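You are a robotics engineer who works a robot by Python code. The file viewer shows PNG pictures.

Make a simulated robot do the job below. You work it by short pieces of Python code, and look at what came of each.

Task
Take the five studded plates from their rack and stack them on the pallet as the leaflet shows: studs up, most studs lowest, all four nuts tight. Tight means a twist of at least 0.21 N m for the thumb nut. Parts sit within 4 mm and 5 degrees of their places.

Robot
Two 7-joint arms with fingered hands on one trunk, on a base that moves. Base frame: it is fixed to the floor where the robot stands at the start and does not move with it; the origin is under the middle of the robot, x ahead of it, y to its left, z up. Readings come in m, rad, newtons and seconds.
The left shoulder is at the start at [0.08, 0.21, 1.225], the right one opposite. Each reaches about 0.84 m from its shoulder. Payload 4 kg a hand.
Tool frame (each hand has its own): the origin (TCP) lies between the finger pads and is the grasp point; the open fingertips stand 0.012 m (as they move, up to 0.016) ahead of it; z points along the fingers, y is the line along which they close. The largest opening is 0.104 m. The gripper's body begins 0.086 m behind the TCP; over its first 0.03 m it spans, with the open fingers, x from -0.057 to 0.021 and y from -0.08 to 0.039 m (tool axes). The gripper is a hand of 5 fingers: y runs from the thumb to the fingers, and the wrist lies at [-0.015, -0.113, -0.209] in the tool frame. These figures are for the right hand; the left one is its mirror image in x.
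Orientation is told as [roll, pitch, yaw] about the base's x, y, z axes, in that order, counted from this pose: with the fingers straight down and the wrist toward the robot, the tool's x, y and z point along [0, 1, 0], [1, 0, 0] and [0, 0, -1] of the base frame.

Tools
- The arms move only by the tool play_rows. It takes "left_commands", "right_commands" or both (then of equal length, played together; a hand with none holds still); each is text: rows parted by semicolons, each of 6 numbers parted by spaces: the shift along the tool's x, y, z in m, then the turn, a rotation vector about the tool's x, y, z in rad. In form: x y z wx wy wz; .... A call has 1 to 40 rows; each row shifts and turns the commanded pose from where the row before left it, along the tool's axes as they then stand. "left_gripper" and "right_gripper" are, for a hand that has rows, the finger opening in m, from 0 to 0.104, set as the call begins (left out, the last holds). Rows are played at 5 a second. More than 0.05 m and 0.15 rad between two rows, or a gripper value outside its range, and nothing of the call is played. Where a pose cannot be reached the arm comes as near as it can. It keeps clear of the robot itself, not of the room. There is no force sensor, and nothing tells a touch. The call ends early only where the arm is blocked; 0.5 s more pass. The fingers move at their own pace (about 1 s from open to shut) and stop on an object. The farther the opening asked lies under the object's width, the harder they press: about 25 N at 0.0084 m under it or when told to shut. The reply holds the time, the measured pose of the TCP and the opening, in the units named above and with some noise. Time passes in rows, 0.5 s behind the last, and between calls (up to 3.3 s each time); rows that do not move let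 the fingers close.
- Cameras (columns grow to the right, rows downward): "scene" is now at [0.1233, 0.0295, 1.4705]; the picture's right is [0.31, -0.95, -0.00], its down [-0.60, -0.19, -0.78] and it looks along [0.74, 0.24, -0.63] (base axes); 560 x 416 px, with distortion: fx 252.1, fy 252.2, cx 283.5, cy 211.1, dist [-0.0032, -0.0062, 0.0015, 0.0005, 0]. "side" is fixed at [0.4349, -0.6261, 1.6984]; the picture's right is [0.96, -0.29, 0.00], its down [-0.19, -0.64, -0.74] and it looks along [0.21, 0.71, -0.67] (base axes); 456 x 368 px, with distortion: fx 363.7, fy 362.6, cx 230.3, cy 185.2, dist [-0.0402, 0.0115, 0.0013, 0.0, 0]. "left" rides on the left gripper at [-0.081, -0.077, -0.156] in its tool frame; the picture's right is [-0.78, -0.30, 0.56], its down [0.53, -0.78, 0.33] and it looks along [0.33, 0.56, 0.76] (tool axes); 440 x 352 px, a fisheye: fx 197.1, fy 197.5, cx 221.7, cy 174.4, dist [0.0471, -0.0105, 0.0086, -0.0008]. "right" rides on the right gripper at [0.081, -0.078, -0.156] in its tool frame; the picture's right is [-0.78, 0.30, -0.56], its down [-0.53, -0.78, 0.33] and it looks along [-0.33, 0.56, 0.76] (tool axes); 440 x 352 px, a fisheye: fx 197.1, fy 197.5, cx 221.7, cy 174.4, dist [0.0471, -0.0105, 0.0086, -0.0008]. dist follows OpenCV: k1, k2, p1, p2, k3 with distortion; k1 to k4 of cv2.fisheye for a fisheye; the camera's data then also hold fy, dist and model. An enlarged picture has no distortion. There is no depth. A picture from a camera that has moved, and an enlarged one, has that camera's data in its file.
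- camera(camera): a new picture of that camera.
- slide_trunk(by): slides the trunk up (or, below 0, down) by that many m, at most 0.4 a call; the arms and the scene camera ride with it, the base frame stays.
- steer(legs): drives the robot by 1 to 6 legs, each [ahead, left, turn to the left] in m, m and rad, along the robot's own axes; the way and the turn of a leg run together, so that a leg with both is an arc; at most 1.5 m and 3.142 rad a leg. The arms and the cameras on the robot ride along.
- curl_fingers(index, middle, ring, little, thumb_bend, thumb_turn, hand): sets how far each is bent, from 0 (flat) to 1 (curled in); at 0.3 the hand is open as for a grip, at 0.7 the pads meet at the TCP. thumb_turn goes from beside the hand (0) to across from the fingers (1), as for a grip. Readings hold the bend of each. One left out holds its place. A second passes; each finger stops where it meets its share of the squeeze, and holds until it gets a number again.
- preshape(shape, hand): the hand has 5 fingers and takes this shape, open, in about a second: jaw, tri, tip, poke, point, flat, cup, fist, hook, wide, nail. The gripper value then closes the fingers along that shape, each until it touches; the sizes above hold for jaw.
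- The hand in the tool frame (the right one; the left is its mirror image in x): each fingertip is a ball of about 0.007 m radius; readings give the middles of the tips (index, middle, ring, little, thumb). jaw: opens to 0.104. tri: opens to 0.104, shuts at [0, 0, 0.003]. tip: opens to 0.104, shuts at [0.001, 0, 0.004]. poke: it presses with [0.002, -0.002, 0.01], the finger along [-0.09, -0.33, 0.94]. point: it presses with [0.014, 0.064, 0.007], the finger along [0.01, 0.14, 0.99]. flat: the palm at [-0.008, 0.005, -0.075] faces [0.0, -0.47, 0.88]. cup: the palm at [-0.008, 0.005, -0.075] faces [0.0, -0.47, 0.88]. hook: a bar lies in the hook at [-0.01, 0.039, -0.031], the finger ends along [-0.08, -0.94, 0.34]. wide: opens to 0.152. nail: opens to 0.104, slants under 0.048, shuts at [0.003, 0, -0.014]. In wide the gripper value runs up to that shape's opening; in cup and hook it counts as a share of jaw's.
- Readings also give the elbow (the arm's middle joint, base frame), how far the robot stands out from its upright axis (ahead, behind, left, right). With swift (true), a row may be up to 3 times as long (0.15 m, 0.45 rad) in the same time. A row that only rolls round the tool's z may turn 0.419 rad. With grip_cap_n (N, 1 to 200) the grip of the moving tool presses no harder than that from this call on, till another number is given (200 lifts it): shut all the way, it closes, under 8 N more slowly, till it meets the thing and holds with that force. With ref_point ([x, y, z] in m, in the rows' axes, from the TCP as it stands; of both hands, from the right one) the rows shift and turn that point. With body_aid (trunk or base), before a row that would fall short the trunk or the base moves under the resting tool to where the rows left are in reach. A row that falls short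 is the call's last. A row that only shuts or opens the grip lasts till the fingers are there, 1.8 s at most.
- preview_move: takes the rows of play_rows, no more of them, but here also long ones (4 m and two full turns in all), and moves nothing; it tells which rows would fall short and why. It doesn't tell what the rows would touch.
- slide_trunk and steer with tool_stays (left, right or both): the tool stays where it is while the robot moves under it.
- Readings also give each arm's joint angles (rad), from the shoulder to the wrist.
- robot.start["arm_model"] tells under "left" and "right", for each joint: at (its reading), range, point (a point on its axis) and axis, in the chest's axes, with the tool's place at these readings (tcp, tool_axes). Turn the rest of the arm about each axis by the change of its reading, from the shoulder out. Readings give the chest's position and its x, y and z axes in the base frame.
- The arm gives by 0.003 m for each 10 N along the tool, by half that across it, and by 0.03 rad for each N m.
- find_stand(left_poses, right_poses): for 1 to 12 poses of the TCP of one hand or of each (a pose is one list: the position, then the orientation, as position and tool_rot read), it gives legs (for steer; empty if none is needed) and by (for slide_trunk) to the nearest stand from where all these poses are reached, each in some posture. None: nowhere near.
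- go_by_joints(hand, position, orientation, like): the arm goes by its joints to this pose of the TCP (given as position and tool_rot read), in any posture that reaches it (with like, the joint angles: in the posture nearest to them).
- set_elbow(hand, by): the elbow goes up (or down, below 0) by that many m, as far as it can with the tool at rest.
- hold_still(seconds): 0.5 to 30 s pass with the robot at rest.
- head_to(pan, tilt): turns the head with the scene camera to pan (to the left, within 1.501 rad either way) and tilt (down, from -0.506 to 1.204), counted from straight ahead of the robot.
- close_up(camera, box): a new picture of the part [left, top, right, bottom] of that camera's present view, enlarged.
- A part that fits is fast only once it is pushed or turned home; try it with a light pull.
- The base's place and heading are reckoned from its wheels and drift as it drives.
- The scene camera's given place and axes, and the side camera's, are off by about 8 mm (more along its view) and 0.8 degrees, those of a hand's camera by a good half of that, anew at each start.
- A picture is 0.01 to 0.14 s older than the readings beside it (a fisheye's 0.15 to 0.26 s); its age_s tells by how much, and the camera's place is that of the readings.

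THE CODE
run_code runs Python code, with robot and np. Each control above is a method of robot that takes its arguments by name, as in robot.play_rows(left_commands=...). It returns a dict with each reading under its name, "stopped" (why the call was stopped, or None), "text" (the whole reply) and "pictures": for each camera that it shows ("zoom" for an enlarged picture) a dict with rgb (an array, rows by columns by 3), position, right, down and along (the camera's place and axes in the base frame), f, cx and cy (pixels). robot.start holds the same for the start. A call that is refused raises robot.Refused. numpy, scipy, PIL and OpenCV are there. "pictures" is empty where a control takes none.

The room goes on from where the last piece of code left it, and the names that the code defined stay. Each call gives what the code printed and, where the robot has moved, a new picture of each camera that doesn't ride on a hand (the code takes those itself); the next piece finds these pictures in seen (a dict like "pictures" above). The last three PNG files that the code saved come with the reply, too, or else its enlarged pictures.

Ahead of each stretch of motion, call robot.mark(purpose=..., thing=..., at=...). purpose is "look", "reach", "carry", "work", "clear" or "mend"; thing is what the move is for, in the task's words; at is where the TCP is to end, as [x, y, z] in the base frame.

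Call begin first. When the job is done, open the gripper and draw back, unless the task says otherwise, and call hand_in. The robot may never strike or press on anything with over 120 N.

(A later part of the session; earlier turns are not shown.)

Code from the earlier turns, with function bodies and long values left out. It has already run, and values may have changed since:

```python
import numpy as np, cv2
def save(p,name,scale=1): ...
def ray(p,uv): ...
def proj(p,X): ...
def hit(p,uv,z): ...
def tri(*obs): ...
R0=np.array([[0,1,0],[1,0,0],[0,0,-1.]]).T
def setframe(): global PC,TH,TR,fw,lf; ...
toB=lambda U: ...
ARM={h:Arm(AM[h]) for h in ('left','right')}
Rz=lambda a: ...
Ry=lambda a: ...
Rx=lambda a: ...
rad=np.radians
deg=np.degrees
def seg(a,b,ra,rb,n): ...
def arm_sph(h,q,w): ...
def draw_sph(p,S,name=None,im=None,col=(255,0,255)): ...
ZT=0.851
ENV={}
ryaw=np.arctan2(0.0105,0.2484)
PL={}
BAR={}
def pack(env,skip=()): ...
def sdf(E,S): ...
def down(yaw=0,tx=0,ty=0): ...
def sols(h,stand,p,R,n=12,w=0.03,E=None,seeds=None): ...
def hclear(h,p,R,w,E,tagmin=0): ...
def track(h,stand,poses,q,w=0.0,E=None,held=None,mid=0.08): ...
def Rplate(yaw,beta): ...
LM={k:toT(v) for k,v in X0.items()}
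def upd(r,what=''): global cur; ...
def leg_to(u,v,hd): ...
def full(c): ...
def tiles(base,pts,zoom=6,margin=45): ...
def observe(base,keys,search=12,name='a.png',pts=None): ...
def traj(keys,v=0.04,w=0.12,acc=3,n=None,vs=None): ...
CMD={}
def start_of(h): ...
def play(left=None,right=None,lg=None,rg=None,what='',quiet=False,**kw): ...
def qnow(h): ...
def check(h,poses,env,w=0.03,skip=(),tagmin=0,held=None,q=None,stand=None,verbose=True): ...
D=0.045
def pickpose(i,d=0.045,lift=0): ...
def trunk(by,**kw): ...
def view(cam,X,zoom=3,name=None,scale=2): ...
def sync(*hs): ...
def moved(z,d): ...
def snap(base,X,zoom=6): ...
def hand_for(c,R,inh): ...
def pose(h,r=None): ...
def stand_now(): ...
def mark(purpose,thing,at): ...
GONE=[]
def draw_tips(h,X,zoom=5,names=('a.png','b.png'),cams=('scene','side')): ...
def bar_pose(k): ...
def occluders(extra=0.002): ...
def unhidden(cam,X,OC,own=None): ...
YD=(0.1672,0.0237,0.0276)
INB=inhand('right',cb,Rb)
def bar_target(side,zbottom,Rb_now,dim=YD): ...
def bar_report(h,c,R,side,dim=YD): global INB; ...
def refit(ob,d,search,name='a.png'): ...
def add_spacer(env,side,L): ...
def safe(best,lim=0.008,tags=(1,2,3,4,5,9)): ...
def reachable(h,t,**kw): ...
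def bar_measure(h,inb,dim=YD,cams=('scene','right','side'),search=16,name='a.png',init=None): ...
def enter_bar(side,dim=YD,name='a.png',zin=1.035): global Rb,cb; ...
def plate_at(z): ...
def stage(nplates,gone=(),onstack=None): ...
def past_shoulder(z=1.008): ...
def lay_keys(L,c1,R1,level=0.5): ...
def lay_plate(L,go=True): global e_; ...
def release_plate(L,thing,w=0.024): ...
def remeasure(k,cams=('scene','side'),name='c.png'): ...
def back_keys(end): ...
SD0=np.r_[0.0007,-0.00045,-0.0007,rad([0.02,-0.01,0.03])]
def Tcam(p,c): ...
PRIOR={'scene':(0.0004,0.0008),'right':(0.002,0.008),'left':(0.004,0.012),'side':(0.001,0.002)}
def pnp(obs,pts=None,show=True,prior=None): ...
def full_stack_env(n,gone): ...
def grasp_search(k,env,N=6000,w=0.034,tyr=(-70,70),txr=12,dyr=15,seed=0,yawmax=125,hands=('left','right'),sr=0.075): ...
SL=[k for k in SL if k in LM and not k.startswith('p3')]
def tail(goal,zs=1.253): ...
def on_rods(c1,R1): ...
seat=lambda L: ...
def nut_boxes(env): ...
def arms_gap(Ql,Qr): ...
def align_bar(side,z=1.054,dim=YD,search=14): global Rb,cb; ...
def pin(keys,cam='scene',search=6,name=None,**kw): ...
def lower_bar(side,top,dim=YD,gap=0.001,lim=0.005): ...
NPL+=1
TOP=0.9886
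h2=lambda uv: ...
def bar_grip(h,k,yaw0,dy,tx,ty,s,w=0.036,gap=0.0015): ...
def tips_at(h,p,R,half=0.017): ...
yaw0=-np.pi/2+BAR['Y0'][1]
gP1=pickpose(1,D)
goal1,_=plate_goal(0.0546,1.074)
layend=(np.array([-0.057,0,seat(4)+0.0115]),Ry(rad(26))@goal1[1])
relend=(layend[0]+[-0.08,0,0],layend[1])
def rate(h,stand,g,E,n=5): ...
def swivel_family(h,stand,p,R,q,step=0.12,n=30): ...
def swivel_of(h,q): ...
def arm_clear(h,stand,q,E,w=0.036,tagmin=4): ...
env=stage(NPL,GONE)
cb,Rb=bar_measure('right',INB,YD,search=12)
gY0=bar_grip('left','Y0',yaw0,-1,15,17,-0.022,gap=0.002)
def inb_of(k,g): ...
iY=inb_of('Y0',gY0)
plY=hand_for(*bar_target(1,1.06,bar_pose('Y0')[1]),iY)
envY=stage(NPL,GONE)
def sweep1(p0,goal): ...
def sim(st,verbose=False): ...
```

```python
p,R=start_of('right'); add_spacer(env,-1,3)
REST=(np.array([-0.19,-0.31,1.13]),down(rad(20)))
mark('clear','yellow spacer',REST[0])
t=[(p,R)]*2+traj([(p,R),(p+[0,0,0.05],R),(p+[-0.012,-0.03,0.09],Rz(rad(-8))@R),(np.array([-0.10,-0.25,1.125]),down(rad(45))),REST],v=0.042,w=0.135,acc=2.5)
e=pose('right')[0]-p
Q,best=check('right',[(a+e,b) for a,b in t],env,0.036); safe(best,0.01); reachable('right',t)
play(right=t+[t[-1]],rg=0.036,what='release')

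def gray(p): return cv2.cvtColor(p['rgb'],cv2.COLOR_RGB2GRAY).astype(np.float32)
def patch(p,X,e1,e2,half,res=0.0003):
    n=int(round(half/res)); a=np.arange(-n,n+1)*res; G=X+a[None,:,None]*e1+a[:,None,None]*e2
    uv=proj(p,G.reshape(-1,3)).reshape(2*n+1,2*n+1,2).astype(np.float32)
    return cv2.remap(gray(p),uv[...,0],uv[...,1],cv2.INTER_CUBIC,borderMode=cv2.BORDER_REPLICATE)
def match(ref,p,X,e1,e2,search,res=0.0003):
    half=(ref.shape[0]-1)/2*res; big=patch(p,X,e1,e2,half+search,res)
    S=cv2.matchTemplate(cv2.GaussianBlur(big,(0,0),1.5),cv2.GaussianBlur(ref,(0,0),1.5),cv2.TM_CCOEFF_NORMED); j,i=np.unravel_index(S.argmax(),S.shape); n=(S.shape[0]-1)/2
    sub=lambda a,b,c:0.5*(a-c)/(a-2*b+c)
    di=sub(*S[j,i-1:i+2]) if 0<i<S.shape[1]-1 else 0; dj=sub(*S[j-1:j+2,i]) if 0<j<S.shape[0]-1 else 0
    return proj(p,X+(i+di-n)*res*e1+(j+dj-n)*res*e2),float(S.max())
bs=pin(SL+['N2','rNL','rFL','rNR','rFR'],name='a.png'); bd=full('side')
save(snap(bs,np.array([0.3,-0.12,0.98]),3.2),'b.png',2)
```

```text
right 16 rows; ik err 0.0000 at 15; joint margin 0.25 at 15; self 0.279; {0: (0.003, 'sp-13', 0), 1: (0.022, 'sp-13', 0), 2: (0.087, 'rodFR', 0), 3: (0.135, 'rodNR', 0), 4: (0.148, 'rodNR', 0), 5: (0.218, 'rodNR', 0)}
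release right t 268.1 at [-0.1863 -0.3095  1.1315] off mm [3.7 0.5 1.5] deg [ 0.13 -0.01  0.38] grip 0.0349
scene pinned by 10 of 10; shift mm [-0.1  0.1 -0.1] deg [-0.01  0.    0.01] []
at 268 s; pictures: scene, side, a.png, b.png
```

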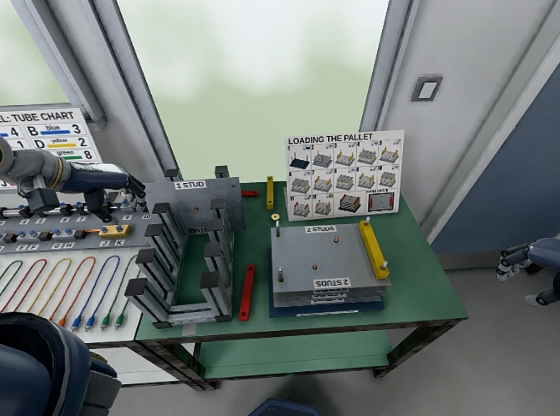

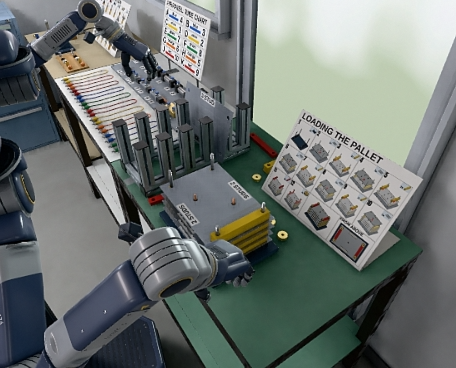

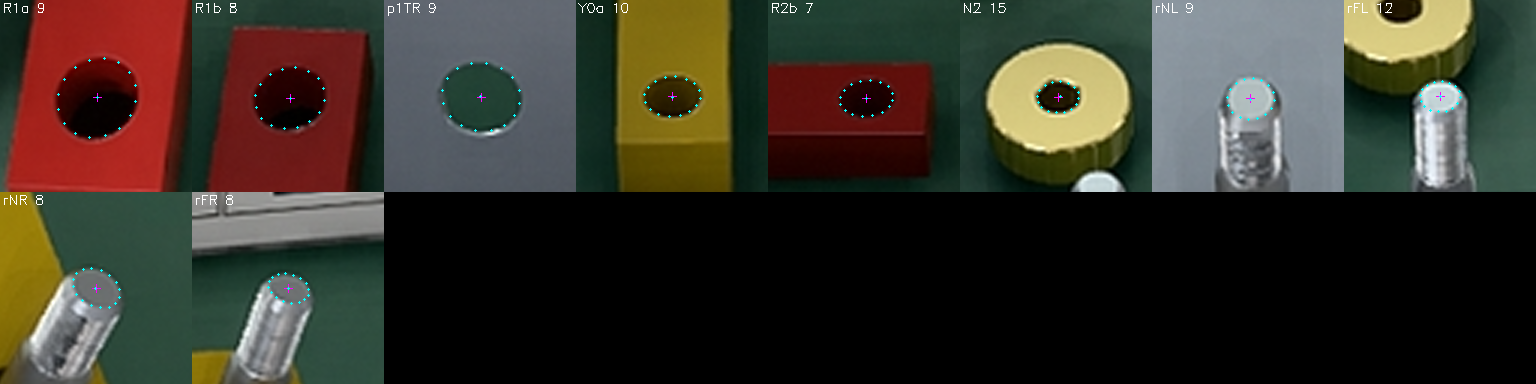

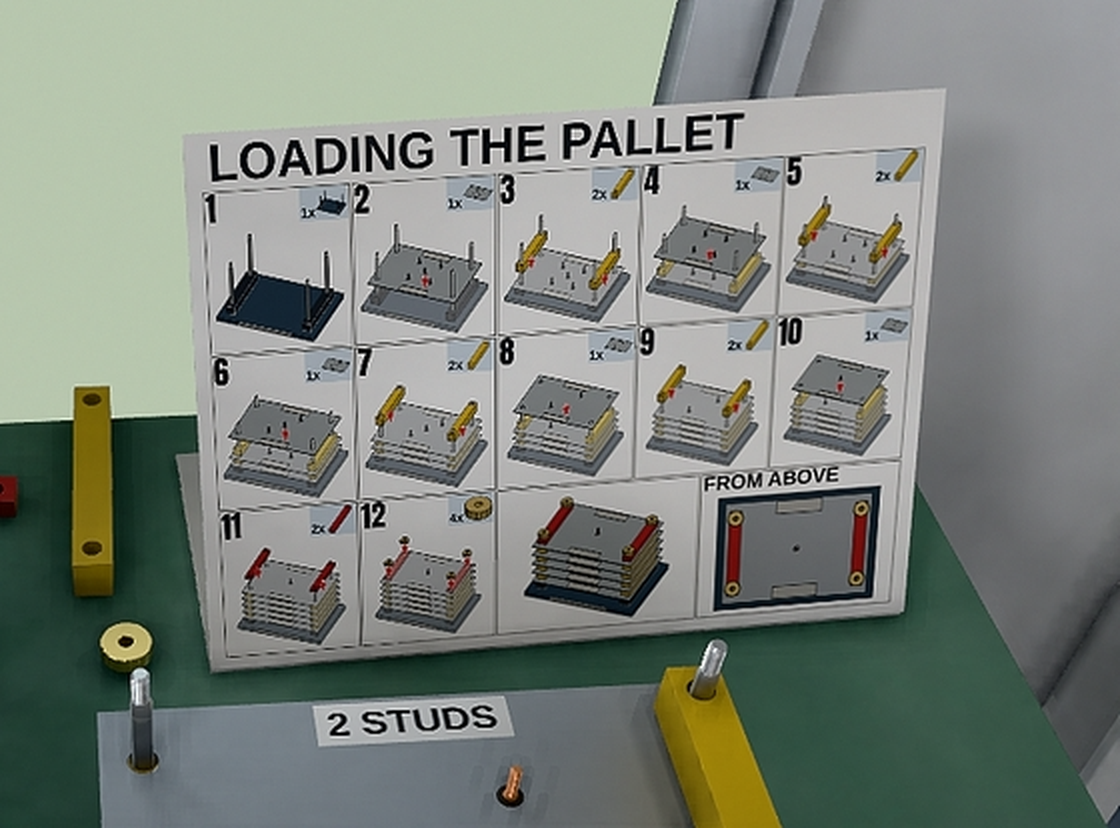

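```python
zl_=snap(bs,np.array([0.3,-0.12,0.98]),3.2)
c,R,hh=ENV['leaflet']; nL=R[:,2]*(-np.sign(R[0,2])); e1L,e2L=R[:,1],R[:,0]
PM={}
def on_plane(p,uv,X,n): d=ray(p,uv); return p['position']+d*((X-p['position'])@n)/(d@n)
def register(k,X,e1,e2,half=0.014):
    n=np.cross(e1,e2); zs_=snap(bs,X,6); zd_=snap(bd,X,6); uv0=proj(zs_,X)
    for it in range(2):
        ref=patch(zs_,X,e1,e2,half); uv,sc=match(ref,zd_,X,e1,e2,0.012 if it==0 else 0.003)
        X2,er=tri((zs_,uv0),(zd_,uv)); X=on_plane(zs_,uv0,X2,n)
    print(k,X.round(4),'ncc %.2f err mm %.2f'%(sc,er[0]*2000))
    if sc>0.7 and er[0]<0.0006: PM[k]=(e1,e2,patch(zs_,X,e1,e2,half)); LM[k]=X
for i,uv in enumerate(((232,165),(500,148),(725,135),(895,170),(232,372),(500,350),(785,330),(240,525),(480,508),(735,515),(858,578),(570,590))):
    register('T%d'%i,on_plane(zl_,h2(uv),c,nL),e1L,e2L)
Xs=np.array([LM[k] for k in PM]); cc=Xs.mean(0); nn=np.linalg.svd(Xs-cc)[2][2]; print('plane res mm',((Xs-cc)@nn*1000).round(2),nn,nL,(cc-c)@nL)
ex_,ey_=np.array([1.,0,0]),np.array([0,1.,0])
for i,uv in enumerate(((345,724),(485,717))): register('Ta%d'%i,hit(zl_,h2(uv),TOP),ex_,ey_,0.011)
for i,vv in enumerate((0.025,-0.025)): register('Tb%d'%i,np.array([-0.085,vv,TOP]),ex_,ey_,0.011)
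c,R=PL[1]
for i,vv in enumerate((0.02,-0.02)): register('Tc%d'%i,c+R[:,0]*0.083+R[:,1]*vv,R[:,0],R[:,1],0.011)
```

```text
T0 [0.3743 0.0598 1.1004] ncc 0.99 err mm 0.14
T1 [ 0.3809 -0.0852  1.1007] ncc 0.99 err mm 0.19
T2 [ 0.386  -0.2096  1.1005] ncc 0.99 err mm 0.14
T3 [ 0.3781 -0.3078  1.0797] ncc 1.00 err mm 0.04
T4 [0.3194 0.0624 1.0052] ncc 1.00 err mm 0.03
T5 [ 0.3265 -0.0879  1.007 ] ncc 0.99 err mm 0.12
T6 [ 0.3338 -0.2519  1.007 ] ncc 0.99 err mm 0.17
T7 [0.2756 0.06   0.9302] ncc 0.99 err mm 0.07
T8 [ 0.2815 -0.0786  0.9292] ncc 0.99 err mm 0.06
T9 [ 0.2798 -0.2302  0.9157] ncc 1.00 err mm 0.00
T10 [ 0.2608 -0.3086  0.8772] ncc 0.99 err mm 0.00
T11 [ 0.2573 -0.1336  0.8826] ncc 1.00 err mm 0.23
plane res mm [ 0.07 -0.09 -0.06  0.02 -0.12  0.15 -0.04  0.35 -0.17  0.2   0.22 -0.53] [-0.86511938 -0.03709541  0.50019236] [-0.87685625 -0.03757955  0.47928165] 0.0009496707145221801
Ta0 [0.0823 0.0307 0.9886] ncc 1.00 err mm 0.06
Ta1 [ 0.0821 -0.0341  0.9886] ncc 0.99 err mm 0.02
Tb0 [-0.085   0.025   0.9887] ncc 0.99 err mm 0.16
Tb1 [-0.085  -0.025   0.9887] ncc 1.00 err mm 0.07
Tc0 [0.2081 0.3953 1.0689] ncc 0.99 err mm 0.02
Tc1 [0.2095 0.3552 1.0692] ncc 0.99 err mm 0.17
at 268 s; pictures: 1333_zoom.png, 1334_zoom.png, 1335_zoom.png
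```

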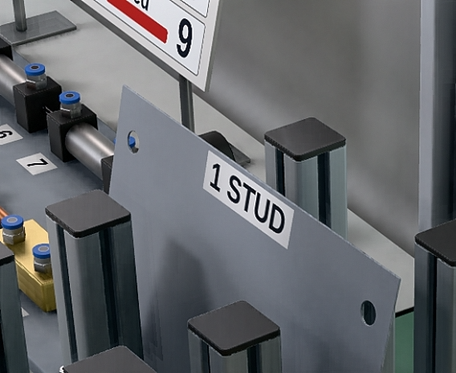

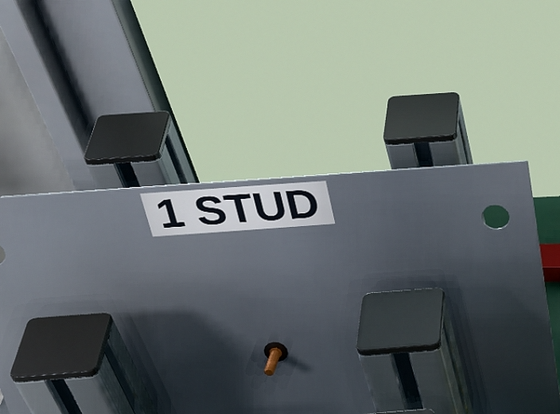

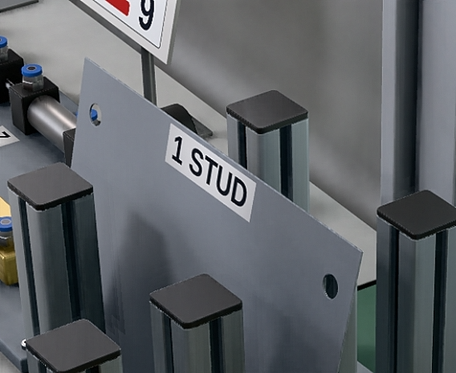

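```python
nn*=np.sign(nn[2]); K4=np.array([on_plane(zl_,h2(uv),cc,nn) for uv in ((184,134),(946,88),(212,672),(903,612))]); print(K4.round(4))
ev=K4[0]+K4[2]-K4[1]-K4[3]; ev/=np.linalg.norm(ev); es=np.cross(ev,nn); es*=np.sign(es[2])
ENV['leaflet']=(K4.mean(0)-nn*0.002,np.c_[es,ev,np.cross(es,ev)],np.array([abs((K4[0]-K4[2])@es)/2+0.001,abs((K4[0]-K4[1])@ev)/2+0.001,0.003])); print(ENV['leaflet'])
print('foot',hit(zl_,h2((176,454)),ZT+0.003))
def pin(keys=(),cam='scene',search=6,name=None,prior=None,ts=None,base=None,maxT=8):
    b=base or full(cam); b['pinned']=True; H,W=b['rgb'].shape[:2]
    keys=[k for k in dict.fromkeys(list(keys)+list(PM)) if k in LM and k[:2] not in GONE]
    X=np.array([LM[k] for k in keys]); uv=proj(b,X); dist=np.linalg.norm(X-b['position'],axis=1)
    ok=unhidden(b['position'],X,occluders(0.006),cam)&(uv[:,0]>14)&(uv[:,0]<W-14)&(uv[:,1]>14)&(uv[:,1]<H-14)&((X-b['position'])@b['along']/dist>0.5)
    E=pack(stage(NPL,GONE),('table','wall','N','rail','pallet','stud','Y','R','leafback'))
    for i,k in enumerate(keys):
        S=np.c_[X[i]+np.linspace(0.03/dist[i],0.9,200)[:,None]*(b['position']-X[i]),np.full(200,0.001)]
        if sdf(E,S).min()<0: ok[i]=False
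        if k in PM and ok[i]:
            e1,e2,_=PM[k]; C=X[i]+0.014*np.array([e1+e2,e1-e2,e2-e1,-e1-e2])
            ok[i]=unhidden(b['position'],C,occluders(0.004),cam).all() and abs(np.cross(e1,e2)@(b['position']-X[i]))/dist[i]>0.3
    hk=[k for k,o in zip(keys,ok) if o and k not in PM]; tk=[k for k,o in zip(keys,ok) if o and k in PM]
    ob_t=[]
    if tk:
        for k,z in zip(tk,tiles(b,[LM[k] for k in tk],margin=60)):
            c_,sc=match(PM[k][2],z,LM[k],PM[k][0],PM[k][1],ts or (0.004 if cam=='scene' else 0.009))
            if sc>0.88: ob_t.append((k,z,c_))
    pr=prior or PRIOR[cam]
    ob_h=observe(b,hk,search,None) if hk else []
    d=pnp(ob_t if len(ob_t)>=4 else ob_t+ob_h,show=False,prior=pr)
    if hk: ob_h=refit(ob_h,d,4,name)
    obs=ob_t+ob_h; d=pnp(obs,show=False,prior=pr)
    res=np.array([np.abs(proj(moved(z,d),LM[k])-c).max() for k,z,c in obs])
    good=[o for o,e in zip(obs,res) if e<1.2]
    if len(good)>=5: d=pnp(good,show=False,prior=pr)
    print(cam,'pinned by %d of %d; shift mm'%(len(good),len(obs)),(d[:3]*1000).round(1),'deg',deg(d[3:]).round(2),[k for (k,_,_),e in zip(obs,res) if e>=1.2])
    pin.d=d; pin.n=len(good); pin.res=dict(zip([o[0] for o in obs],res.round(1)))
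    if cam!='scene' and len(good)<4: print('   fit rejected'); return b
    return moved(b,d)
SL=['R1a','R1b','p1TR','p1TL','Y0a','R2b','N1','N2','N3','N4','rNL','rFL','rNR','rFR']; SLB=SL; SLR=SL+['Y0b','R2a']
b_=pin(SL,prior=(0.01,0.02)); print(pin.res)
b_=pin(SL,'left',10,prior=(0.01,0.02)); b_=pin(SL,'right',10,prior=(0.01,0.02))
S2=(-0.43,0.245,rad(-48)); lg_=leg_to(*S2); print(lg_)
# sweep of both arms over the scene during the drive
st=stand_now(); env=stage(NPL,GONE); nut_boxes(env); add_spacer(env,-1,3); E=pack(env)
for f_ in np.linspace(0,1,6):
    s_=(st[0]+(S2[0]-st[0])*f_,st[1]+(S2[1]-st[1])*f_,st[2]+(S2[2]-st[2])*f_,st[3])
    print(round(f_,1),[(h,)+tuple(arm_clear(h,s_,qnow(h),E,0.036,0)) for h in('left','right')])
```

```text
[[ 0.3818  0.0849  1.1152]
 [ 0.4001 -0.3323  1.1158]
 [ 0.2316  0.0784  0.8549]
 [ 0.2504 -0.3388  0.8564]]
(array([ 0.31771069, -0.12689276,  0.98456136]), array([[ 0.49960815, -0.0442737 , -0.86511938],
       [ 0.02429542,  0.99901635, -0.03709541],
       [ 0.86591075, -0.00248527,  0.50019236]]), array([0.15130347, 0.20978931, 0.003     ]))
foot [0.42379886 0.08727051 0.854     ]
scene pinned by 29 of 29; shift mm [-0.1  0.1 -0.2] deg [-0.01 -0.01  0.  ] []
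{'T0': np.float64(0.1), 'T1': np.float64(0.1), 'T2': np.float64(0.3), 'T3': np.float64(0.1), 'T4': np.float64(0.1), 'T5': np.float64(0.0), 'T6': np.float64(0.1), 'T7': np.float64(0.1), 'T8': np.float64(0.1), 'T9': np.float64(0.1), 'T10': np.float64(0.3), 'T11': np.float64(0.6), 'Ta0': np.float64(0.1), 'Ta1': np.float64(0.1), 'Tb0': np.float64(0.1), 'Tb1': np.float64(0.1), 'Tc0': np.float64(0.1), 'Tc1': np.float64(0.1), 'R1a': np.float64(0.0), 'R1b': np.float64(0.1), 'p1TR': np.float64(0.3), 'p1TL': np.float64(0.2), 'Y0a': np.float64(0.3), 'R2b': np.float64(0.2), 'N2': np.float64(0.8), 'rNL': np.float64(0.1), 'rFL': np.float64(0.1), 'rNR': np.float64(0.1), 'rFR': np.float64(0.1)}
left pinned by 18 of 19; shift mm [-1.  -0.4 -0.9] deg [-0.04 -0.09 -0.01] ['rNL']
right pinned by 21 of 21; shift mm [-1.7  2.4 -2. ] deg [-0.11 -0.05 -0.05] []
[-0.005772263979505732, 0.11100922885197131, -0.6065155578616142]
0.0 [('left', 0.12223917146451305, 'post11'), ('right', 0.1988607975161119, 'rodNR')]
0.2 [('left', 0.12422278210996865, 'post21'), ('right', 0.23356739969272147, 'rodNR')]
0.4 [('left', 0.12349798076766814, 'post2-1'), ('right', 0.26641636786707285, 'stack')]
0.6 [('left', 0.11605899314269216, 'plate1'), ('right', 0.3000945192340573, 'stack')]
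0.8 [('left', 0.1076092260924947, 'plate1'), ('right', 0.3361864094488253, 'stack')]
1.0 [('left', 0.10978699272340937, 'plate1'), ('right', 0.37443359424777156, 'stack')]
at 268 s; pictures: 1379_zoom.png, 1380_zoom.png, 1381_zoom.png
```

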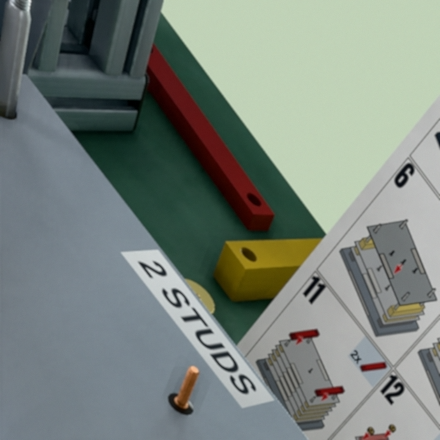

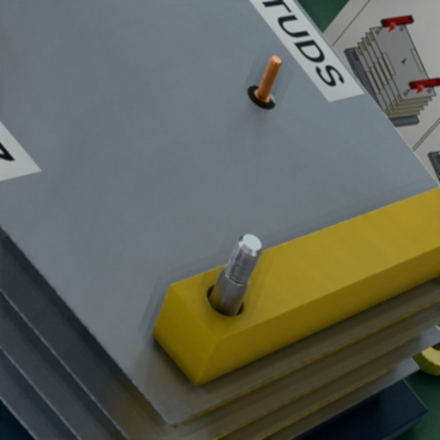

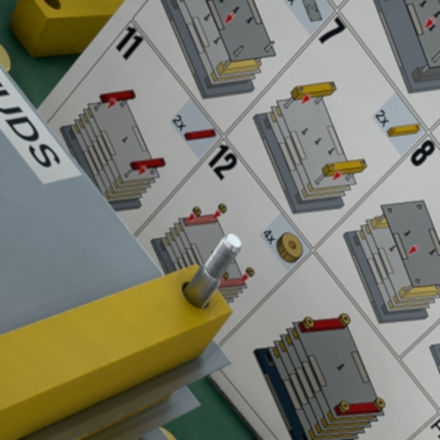

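```python
mark('reach','yellow spacer',gY0[0])
r=upd(robot.steer(legs=[lg_]),'steer'); CMD.clear(); print(r['text'][:300]); print(np.round(stand_now(),4),deg(stand_now()[2]))
r=upd(robot.head_to(pan=0.66,tilt=0.819),'head'); print(r['head pan, tilt'])
b_=pin(SL,prior=(0.02,0.03),ts=0.02,search=20,name='a.png'); print(pin.res)
b_=pin(SL,'left',14,prior=(0.02,0.03),ts=0.015); print(pose('left')[0])
```

```text
time_s: 270.3
left_position: [0.6644, 0.3221, 1.1788]
left_tool_rot: [0.085, 0.004, -1.052]
left_grip_width: 0.0365
left_shape: jaw
left_bend: [0.56, 0.57, 0.56, 0.56, 0.55, 1.0]
left_fingertips: [[-0.0058, 0.0247, 0.0034], [0.0099, 0.0254, 0.0044], [0.0279, 0.0248, 0.0001], [0.0429, 0.0272, -0.0125
[-0.4293  0.241  -0.8282  1.3131] -47.453446814215624
[0.658, 0.819]
scene pinned by 29 of 29; shift mm [ 0.4 -0.8 -0.3] deg [-0.02 -0.01 -0.37] []
{'T0': np.float64(0.1), 'T1': np.float64(0.1), 'T2': np.float64(0.2), 'T3': np.float64(0.3), 'T4': np.float64(0.5), 'T5': np.float64(0.1), 'T6': np.float64(0.1), 'T7': np.float64(0.5), 'T8': np.float64(0.2), 'T9': np.float64(0.3), 'T10': np.float64(0.1), 'T11': np.float64(0.1), 'Ta0': np.float64(0.2), 'Ta1': np.float64(0.2), 'Tb0': np.float64(0.3), 'Tb1': np.float64(0.1), 'Tc0': np.float64(0.2), 'Tc1': np.float64(0.2), 'R1a': np.float64(0.2), 'R1b': np.float64(0.1), 'p1TR': np.float64(0.3), 'p1TL': np.float64(0.1), 'Y0a': np.float64(0.3), 'R2b': np.float64(0.4), 'N2': np.float64(0.6), 'rNL': np.float64(0.0), 'rFL': np.float64(0.2), 'rNR': np.float64(0.3), 'rFR': np.float64(0.2)}
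left pinned by 25 of 25; shift mm [ 0.2 -2.7 -0.6] deg [-0.21 -0.04 -0.36] []
[0.13423549 0.21495316 1.1792    ]
at 272 s; pictures: scene, side, a.png
```

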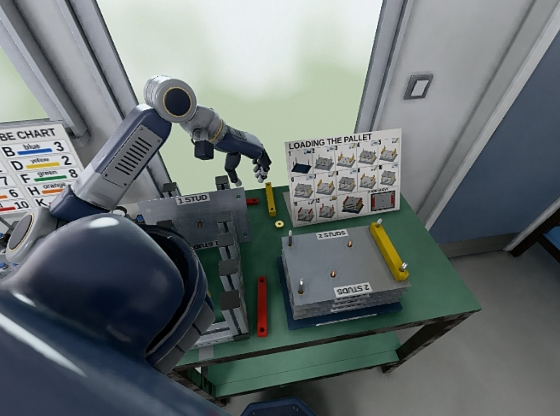

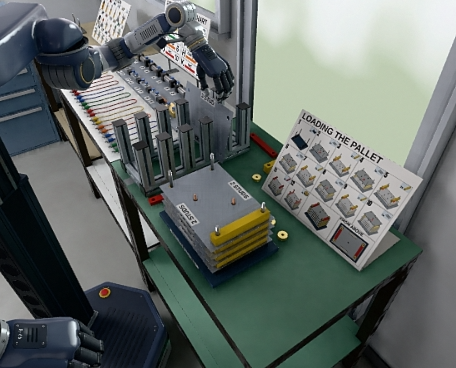

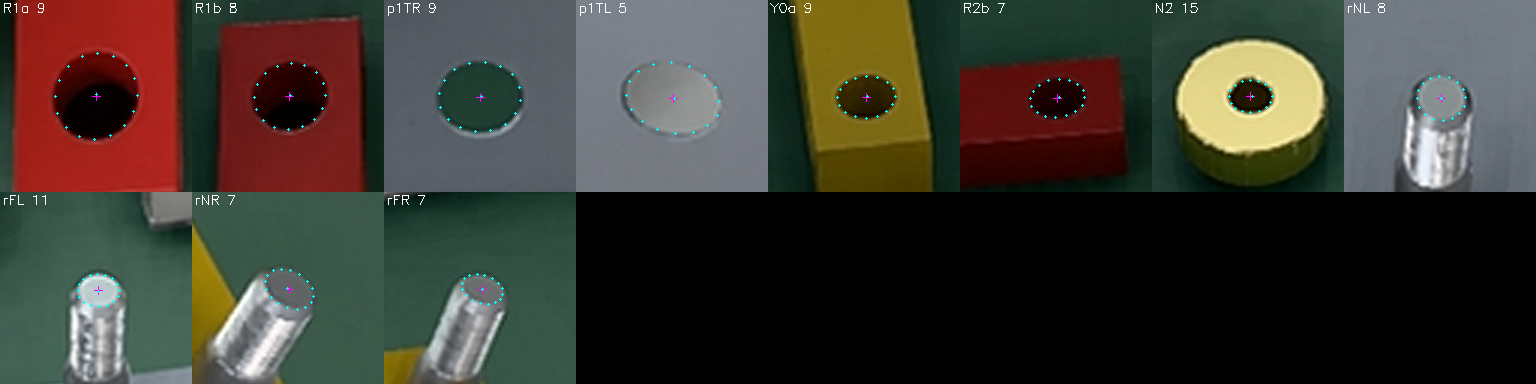

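```python
def relocate(ts=0.02,search=20):
    global PC,TH,TR,SD0
    b=full('scene'); c=b['position'].copy(); pin(SL,prior=(0.02,0.03),ts=ts,search=search,base=b); d=pin.d; dth=d[5]; c[2]=0
    PC=toB(Rz(-dth)@(-c-np.r_[d[:2],0])+c); PC[2]=0; TH=TH-dth; TR=Rz(TH); CMD.clear()
    pin(SL,prior=(0.02,0.03)); SD0=SD0+pin.d; pin(SL)
relocate()
b_=pin(SL,'left',10,prior=(0.01,0.02)); print(pose('left')[0],np.round(stand_now(),4))
remeasure('Y0'); remeasure('R2',name='b.png'); remeasure('R1',name='a.png')
```

```text
scene pinned by 29 of 29; shift mm [ 0.4 -0.8 -0.4] deg [-0.02 -0.01 -0.37] []
scene pinned by 29 of 29; shift mm [-0.  -0.1 -0.3] deg [-0.02 -0.01  0.  ] []
scene pinned by 29 of 29; shift mm [-0.1 -0.   0.1] deg [ 0.01 -0.   -0.  ] []
left pinned by 24 of 24; shift mm [-0.7  0.3 -0.5] deg [-0.17 -0.06  0.02] []
[0.13469495 0.21111586 1.1792    ] [-0.4289  0.2417 -0.8345  1.3131]
scene pinned by 28 of 28; shift mm [-0.1  0.   0.1] deg [ 0.01 -0.   -0.  ] []
edges [('scene', 105), ('side', 131)] median px 0.22 sd mm [0.17 0.11 0.16] deg [0.57 0.09 0.1 ] 
Y0 moved mm [ 0.3  0.1 -0.2] deg -0.05
scene pinned by 28 of 28; shift mm [-0.1 -0.   0. ] deg [ 0.01 -0.01 -0.  ] []
edges [('scene', 60), ('side', 198)] median px 0.19 sd mm [0.24 0.23 0.25] deg [0.11 0.5  0.12] 
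R2 moved mm [ 0.1  0.3 -0.2] deg 0.08
scene pinned by 27 of 27; shift mm [-0.1 -0.   0.1] deg [ 0.01 -0.01  0.  ] []
edges [('scene', 64), ('scene', 56), ('side', 67), ('side', 23)] median px 0.25 sd mm [0.1  0.08 0.19] deg [0.68 0.15 0.08] 
R1 moved mm [-0.1  0.2  0.1] deg 0.03
at 272 s; pictures: c.png, b.png, a.png
```

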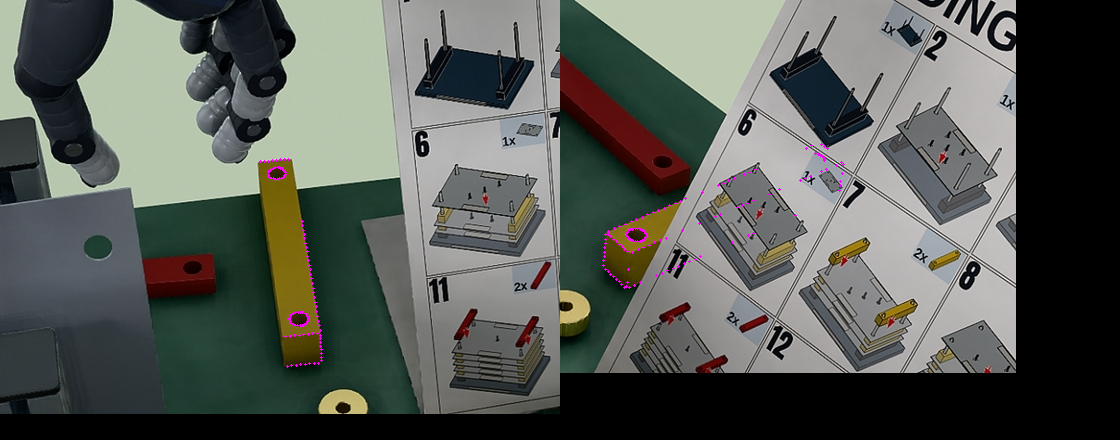

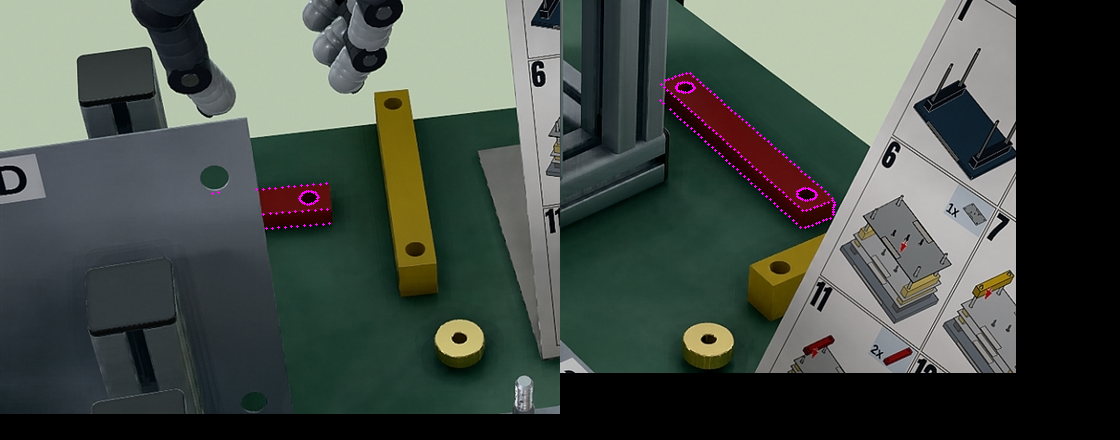

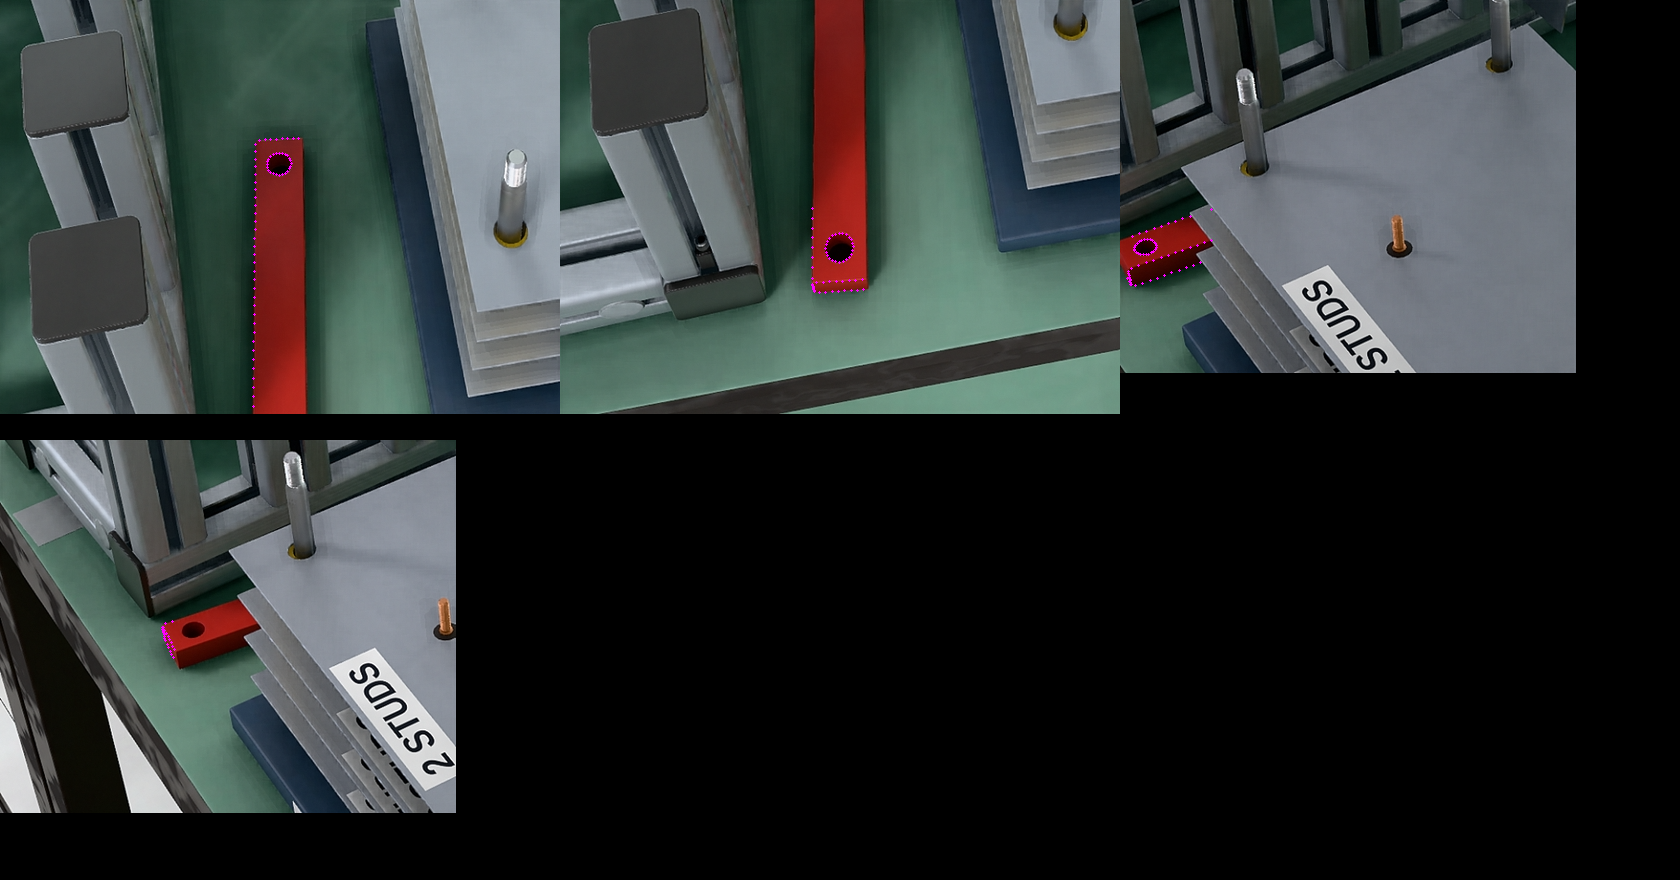

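```python
env=stage(NPL,GONE); nut_boxes(env); add_spacer(env,-1,3)
yaw0=-np.pi/2+BAR['Y0'][1]
gY0=bar_grip('left','Y0',yaw0,-1,15,17,-0.022,gap=0.002)
st=stand_now(); dz=-0.05; stL=(st[0],st[1],st[2],st[3]+dz); p,R=pose('left'); s0=(p+[0,0,dz],R)
print(arm_clear('left',stL,qnow('left'),pack(env),0.036,0),swivel_of('left',qnow('left')),qnow('left'))
def orient(dy,tx,ty): return Rz(yaw0+rad(dy))@R0@Ry(rad(ty))@Rx(rad(tx))
gp_=gY0[0]
keysY=[(np.array([0.25,0.168,1.12]),orient(4,8,10)),(np.array([0.335,0.16,1.04]),orient(0,13,14)),(gp_+[-0.004,0.008,0.085],orient(-1,15,17)),(gp_+[0,0.001,0.036],gY0[1])]
t=traj([s0]+keysY,v=0.035,w=0.12)
E=pack(env)
fam=swivel_family('left',stL,*s0,qnow('left')); sw=np.array([swivel_of('left',q) for q in fam]); print(sw.round())
for target in (swivel_of('left',qnow('left')),70,50):
    q0=fam[np.abs(sw-target).argmin()]
    Q,best=check('left',t+[gY0],env,0.036,q=q0,stand=stL); print('  swivel',[round(swivel_of('left',q)) for q in Q[::2]],Q[-1].round(2))
print([ (round(hclear('left',p_,R_,0.036,E)[0]*1000),hclear('left',p_,R_,0.036,E)[1]) for p_,R_ in t])
```

```text
(0.07348048986933337, 'plate1') 119.70858910645589 [ 1.616  1.326 -1.061  1.827  1.613 -1.489 -0.394]
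[ 58.  62.  65.  69.  73.  78.  82.  86.  91.  96. 100. 105. 110. 115.
 119. 124. 129. 133. 138. 142. 146. 150. 154. 156.]
left 15 rows; ik err 0.0000 at 0; joint margin 0.28 at 0; self 0.302; {0: (0.002, 'table', 14), 1: (0.01, 'leaflet', 11), 2: (0.048, 'leaflet', 13), 3: (0.018, 'plate1', 11), 4: (-0.017, 'plate1', 14), 5: (0.041, 'post2-1', 14)}
  swivel [120, 117, 114, 113, 113, 113, 114, 116] [ 0.85  1.18 -1.21  0.5   1.35 -0.99 -1.32]
left 15 rows; ik err 0.0000 at 0; joint margin 0.13 at 0; self 0.288; {0: (0.002, 'table', 14), 1: (0.01, 'leaflet', 11), 2: (0.048, 'leaflet', 13), 3: (0.018, 'plate1', 11), 4: (-0.011, 'plate1', 14), 5: (0.061, 'post2-1', 14)}
  swivel [74, 82, 87, 92, 94, 97, 100, 103] [ 0.87  1.23 -1.44  0.5   1.57 -0.93 -1.32]
left 15 rows; ik err 0.0000 at 0; joint margin 0.11 at 0; self 0.277; {0: (0.002, 'table', 14), 1: (0.01, 'leaflet', 11), 2: (0.048, 'leaflet', 13), 3: (0.018, 'plate1', 11), 4: (-0.01, 'plate1', 14), 5: (0.064, 'post2-1', 14)}
  swivel [64, 75, 82, 88, 91, 94, 97, 101] [ 0.87  1.24 -1.47  0.5   1.61 -0.92 -1.32]
[(71, 'plate1'), (68, 'plate1'), (52, 'plate1'), (41, 'plate1'), (50, 'plate1'), (67, 'plate1'), (47, 'leaflet'), (28, 'leaflet'), (20, 'leaflet'), (12, 'leaflet'), (10, 'leaflet'), (10, 'leaflet'), (12, 'leaflet'), (13, 'Y0')]
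at 272 s; pictures: none, as the robot has not moved
```

```python
Q,_=check('left',t+[gY0],env,0.036,q=qnow('left'),stand=stL,verbose=False); EY=pack(env,('Y0','table'))
for i in (8,10,11,12,13,14):
    P_=(t+[gY0])[i]; fam=swivel_family('left',stL,*P_,Q[i],n=40)
    print(i,P_[0].round(3),[(round(swivel_of('left',q)),round(arm_clear('left',stL,q,EY)[0]*1000)) for q in fam[::3] if 0<swivel_of('left',q)<135])
for dz_ in (-0.03,-0.05,-0.08,-0.11):
    s_=(st[0],st[1],st[2],st[3]+dz_); fam=swivel_family('left',s_,*gY0,Q[-1],n=40)
    print(dz_,fam[0].round(2) if fam else None,[(round(swivel_of('left',q)),round(arm_clear('left',s_,q,EY)[0]*1000)) for q in fam[::3] if 0<swivel_of('left',q)<135])
```

```text
8 [0.341 0.159 1.025] [(35, 137), (45, 137), (57, 138), (70, 134), (84, 126), (98, 113), (113, 97), (127, 72)]
10 [0.358 0.152 0.959] [(34, 85), (45, 83), (57, 80), (70, 77), (84, 69), (99, 60), (113, 48), (128, 37)]
11 [0.361 0.148 0.93 ] [(35, 62), (45, 60), (58, 58), (71, 53), (85, 45), (99, 37), (114, 27), (128, 17)]
12 [0.362 0.146 0.913] [(35, 49), (45, 48), (58, 44), (71, 38), (85, 30), (100, 23), (114, 15), (129, 6)]
13 [0.362 0.145 0.908] [(35, 45), (46, 44), (58, 39), (72, 33), (86, 26), (100, 18), (115, 10), (129, 2)]
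14 [0.362 0.144 0.872] [(37, 14), (50, 11), (64, 6), (77, 0), (92, -6), (106, -12), (120, -19), (135, -24)]
-0.03 [ 0.74  1.41 -2.52  0.43  2.84 -0.72 -1.56] [(38, 15), (50, 11), (64, 7), (78, 2), (92, -4), (106, -10), (121, -15)]
-0.05 [ 0.76  1.48 -2.52  0.5   2.83 -0.71 -1.53] [(37, 14), (50, 11), (64, 6), (77, 0), (92, -6), (106, -12), (120, -19), (135, -24)]
-0.08 [ 0.77  1.56 -2.54  0.58  2.84 -0.72 -1.5 ] [(36, 13), (46, 11), (59, 6), (72, 0), (86, -6), (101, -14), (115, -22), (130, -26)]
-0.11 [ 0.79  1.64 -2.55  0.64  2.84 -0.74 -1.47] [(35, 12), (46, 8), (58, 3), (72, -2), (86, -10), (100, -20), (115, -29), (129, -32)]
at 272 s; pictures: none, as the robot has not moved
```

```python
S,tag=arm_sph('left',qnow('left'),0.036); S[:,:3]=S[:,:3]@Rz(st[2]).T+[st[0],st[1],st[3]]
W_=S[tag==4][3,:3]
za=view('scene',W_,2.6); zb=view('side',W_+[0,0,-0.05],2.6)
ia=draw_sph(za,S[tag>=2]); ib=draw_sph(zb,S[tag>=2]); H=max(ia.shape[0],ib.shape[0])
save(np.hstack([np.pad(i,((0,H-i.shape[0]),(0,0),(0,0))) for i in (ia,ib)]),'a.png',1.7)
def elbow_at(h,stand,wr,sw):
    A=ARM[h]; t_,R_,P,Ax=A.fk(qnow(h)); L1=np.linalg.norm(P[3]-P[1]); L2=np.linalg.norm(P[5]-P[3])
    sh=Rz(stand[2])@P[1]+[stand[0],stand[1],stand[3]]; a=wr-sh; d=np.linalg.norm(a); a/=d
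    x=(d*d+L1*L1-L2*L2)/(2*d); r2=L1*L1-x*x
    if r2<0: return None,d
    up=np.array([0,0,1.])-a*a[2]; up/=np.linalg.norm(up)
    return sh+a*x+np.sqrt(r2)*(np.cos(rad(sw))*up+np.sin(rad(sw))*np.cross(up,a)),d
rg=np.random.default_rng(1); E=pack(env,('table','Y0')); out=[]; ax=np.array([np.cos(BAR['Y0'][1]),np.sin(BAR['Y0'][1]),0])
for _ in range(2500):
    ty,dy,tx,s,dz_=rg.uniform(5,25),rg.uniform(-6,9),rg.uniform(10,22),rg.uniform(-0.035,-0.01),rg.uniform(-0.09,-0.02)
    g_=bar_grip('left','Y0',yaw0,dy,tx,ty,s,gap=0.0015); my=deg(np.arcsin(g_[1][:,1]@ax)); tp=tips_at('left',*g_)[:,2]-ZT
    if abs(my)>9 or tp[4]>0.0245: continue
    d,n,tg,wr=hclear('left',*g_,0.036,E); el,dist=elbow_at('left',(st[0],st[1],st[2],st[3]+dz_),wr,60)
    if el is None or dist>0.585: continue
    fa=sdf(EY,seg(wr,el,0.046,0.052,12)).min()
    out.append((round(min(fa,d),4),round(fa,3),round(d,3),n,round(ty),round(dy),round(tx),round(s,3),round(dz_,3),round(my),round(dist,3),(tp*1000).round().tolist()))
out.sort(reverse=True)
for o in out[:10]: print([x if isinstance(x,(str,list)) else float(x) for x in o])
```

```text
[0.0158, 0.016, 0.025, 'leaflet', 13.0, 3.0, 19.0, -0.027, -0.036, 7.0, 0.584, [11.0, 15.0, 23.0, 37.0, 24.0]]
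[0.0156, 0.016, 0.024, 'R2', 14.0, 4.0, 20.0, -0.024, -0.036, 9.0, 0.583, [11.0, 15.0, 23.0, 38.0, 24.0]]
[0.0155, 0.015, 0.022, 'leaflet', 13.0, 1.0, 20.0, -0.03, -0.05, 5.0, 0.58, [11.0, 15.0, 22.0, 37.0, 24.0]]
[0.0152, 0.015, 0.022, 'leaflet', 11.0, 5.0, 20.0, -0.033, -0.062, 8.0, 0.577, [11.0, 14.0, 22.0, 36.0, 24.0]]
[0.0152, 0.015, 0.02, 'leaflet', 13.0, -3.0, 19.0, -0.034, -0.04, 1.0, 0.581, [11.0, 15.0, 22.0, 37.0, 24.0]]
[0.0151, 0.015, 0.021, 'leaflet', 12.0, -2.0, 20.0, -0.033, -0.059, 2.0, 0.58, [11.0, 14.0, 22.0, 36.0, 24.0]]
[0.0149, 0.015, 0.024, 'R2', 13.0, 0.0, 20.0, -0.026, -0.053, 5.0, 0.583, [11.0, 15.0, 22.0, 37.0, 24.0]]
[0.0148, 0.015, 0.023, 'leaflet', 13.0, 2.0, 19.0, -0.029, -0.045, 6.0, 0.582, [11.0, 15.0, 22.0, 36.0, 24.0]]
[0.0148, 0.015, 0.021, 'leaflet', 13.0, 5.0, 19.0, -0.032, -0.024, 9.0, 0.581, [11.0, 15.0, 23.0, 37.0, 24.0]]
[0.0145, 0.015, 0.022, 'R2', 14.0, 2.0, 19.0, -0.022, -0.047, 6.0, 0.582, [11.0, 15.0, 23.0, 38.0, 24.0]]
at 272 s; pictures: a.png
```

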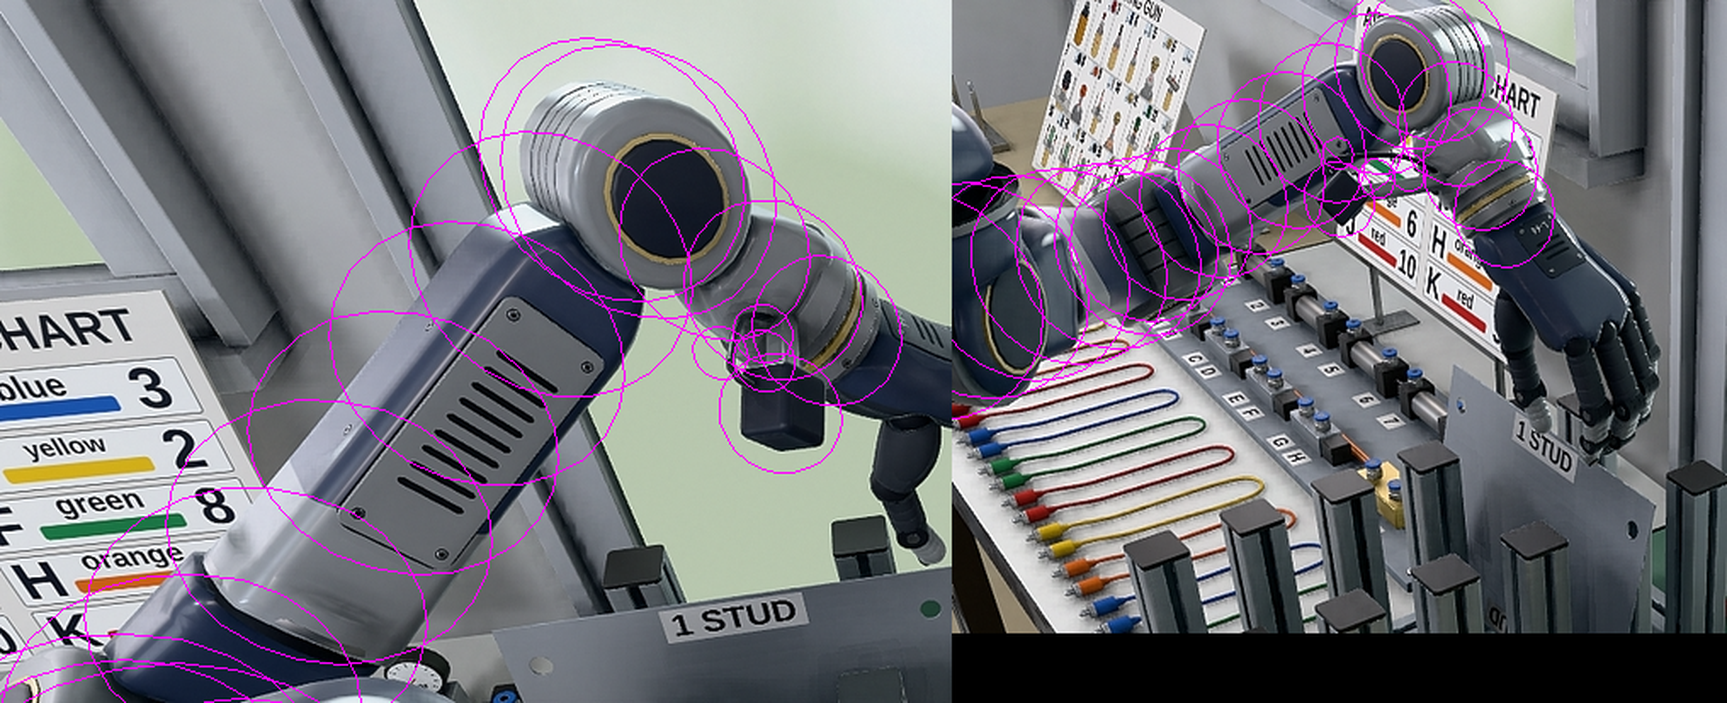

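```python
gY0=bar_grip('left','Y0',yaw0,1,18,14,-0.025,gap=0.002); gp_=gY0[0]; print(gp_)
dz=-0.045; stL=(st[0],st[1],st[2],st[3]+dz); p,R=pose('left'); s0=(p+[0,0,dz],R)
keysY=[(np.array([0.25,0.172,1.122]),orient(4,8,9)),(np.array([0.335,0.168,1.04]),orient(1,13,12)),(gp_+[-0.003,0.017,0.09],orient(1,16,14)),(gp_+[0,0.004,0.038],gY0[1])]
t=traj([s0]+keysY,v=0.035,w=0.12); E=pack(env)
Q,best=check('left',t,env,0.036,stand=stL)
print([ (round(hclear('left',p_,R_,0.036,E)[0]*1000),hclear('left',p_,R_,0.036,E)[1]) for p_,R_ in t+traj([t[-1],gY0],v=0.01)])
safe(best,0.011)
mark('reach','yellow spacer',gp_)
trunk(dz); sync()
t=traj([start_of('left')]+keysY,v=0.035,w=0.12); reachable('left',t+[gY0])
play(left=t+[t[-1]]*2,what='to Y0')
print('swivel',swivel_of('left',qnow('left')),qnow('left'),arm_clear('left',stand_now(),qnow('left'),EY))
b_=pin(SLR,'left',10,prior=(0.01,0.02),name='c.png'); save(snap(b_,gp_,2.2),'a.png',2)
draw_tips('left',gp_+[0,0,0.03],5,('b.png',),('scene',))
```

```text
[0.35949546 0.14393495 0.87251927]
left 14 rows; ik err 0.0000 at 0; joint margin 0.28 at 0; self 0.302; {0: (0.013, 'Y0', 13), 1: (0.012, 'leaflet', 12), 2: (0.043, 'leaflet', 13), 3: (0.025, 'plate1', 11), 4: (0.02, 'plate1', 13), 5: (0.066, 'post2-1', 13)}
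[(74, 'plate1'), (71, 'plate1'), (55, 'plate1'), (43, 'plate1'), (49, 'plate1'), (64, 'plate1'), (53, 'leaflet'), (36, 'leaflet'), (28, 'leaflet'), (21, 'leaflet'), (17, 'leaflet'), (12, 'leaflet'), (12, 'leaflet'), (13, 'leaflet'), (12, 'Y0'), (8, 'Y0'), (3, 'Y0'), (2, 'Y0'), (3, 'Y0'), (3, 'Y0'), (2, 'table')]
trunk [-0.4288  0.2415 -0.8345  1.2686]
to Y0 left t 276.1 at [0.3592 0.1456 0.9093] off mm [-0.3 -2.4 -1.2] deg [ 0.07  0.24 -0.52] grip 0.0365
swivel 110.81380490659507 [ 0.85   1.258 -1.279  0.527  1.377 -1.087 -1.201] (0.02181586074160506, 'plate1')
left pinned by 3 of 6; shift mm [-0.8  0.9  1.9] deg [ 0.39  0.25 -0.08] ['T4', 'T7', 'N2']
   fit rejected
at 276 s; pictures: scene, side, c.png, a.png, b.png
```

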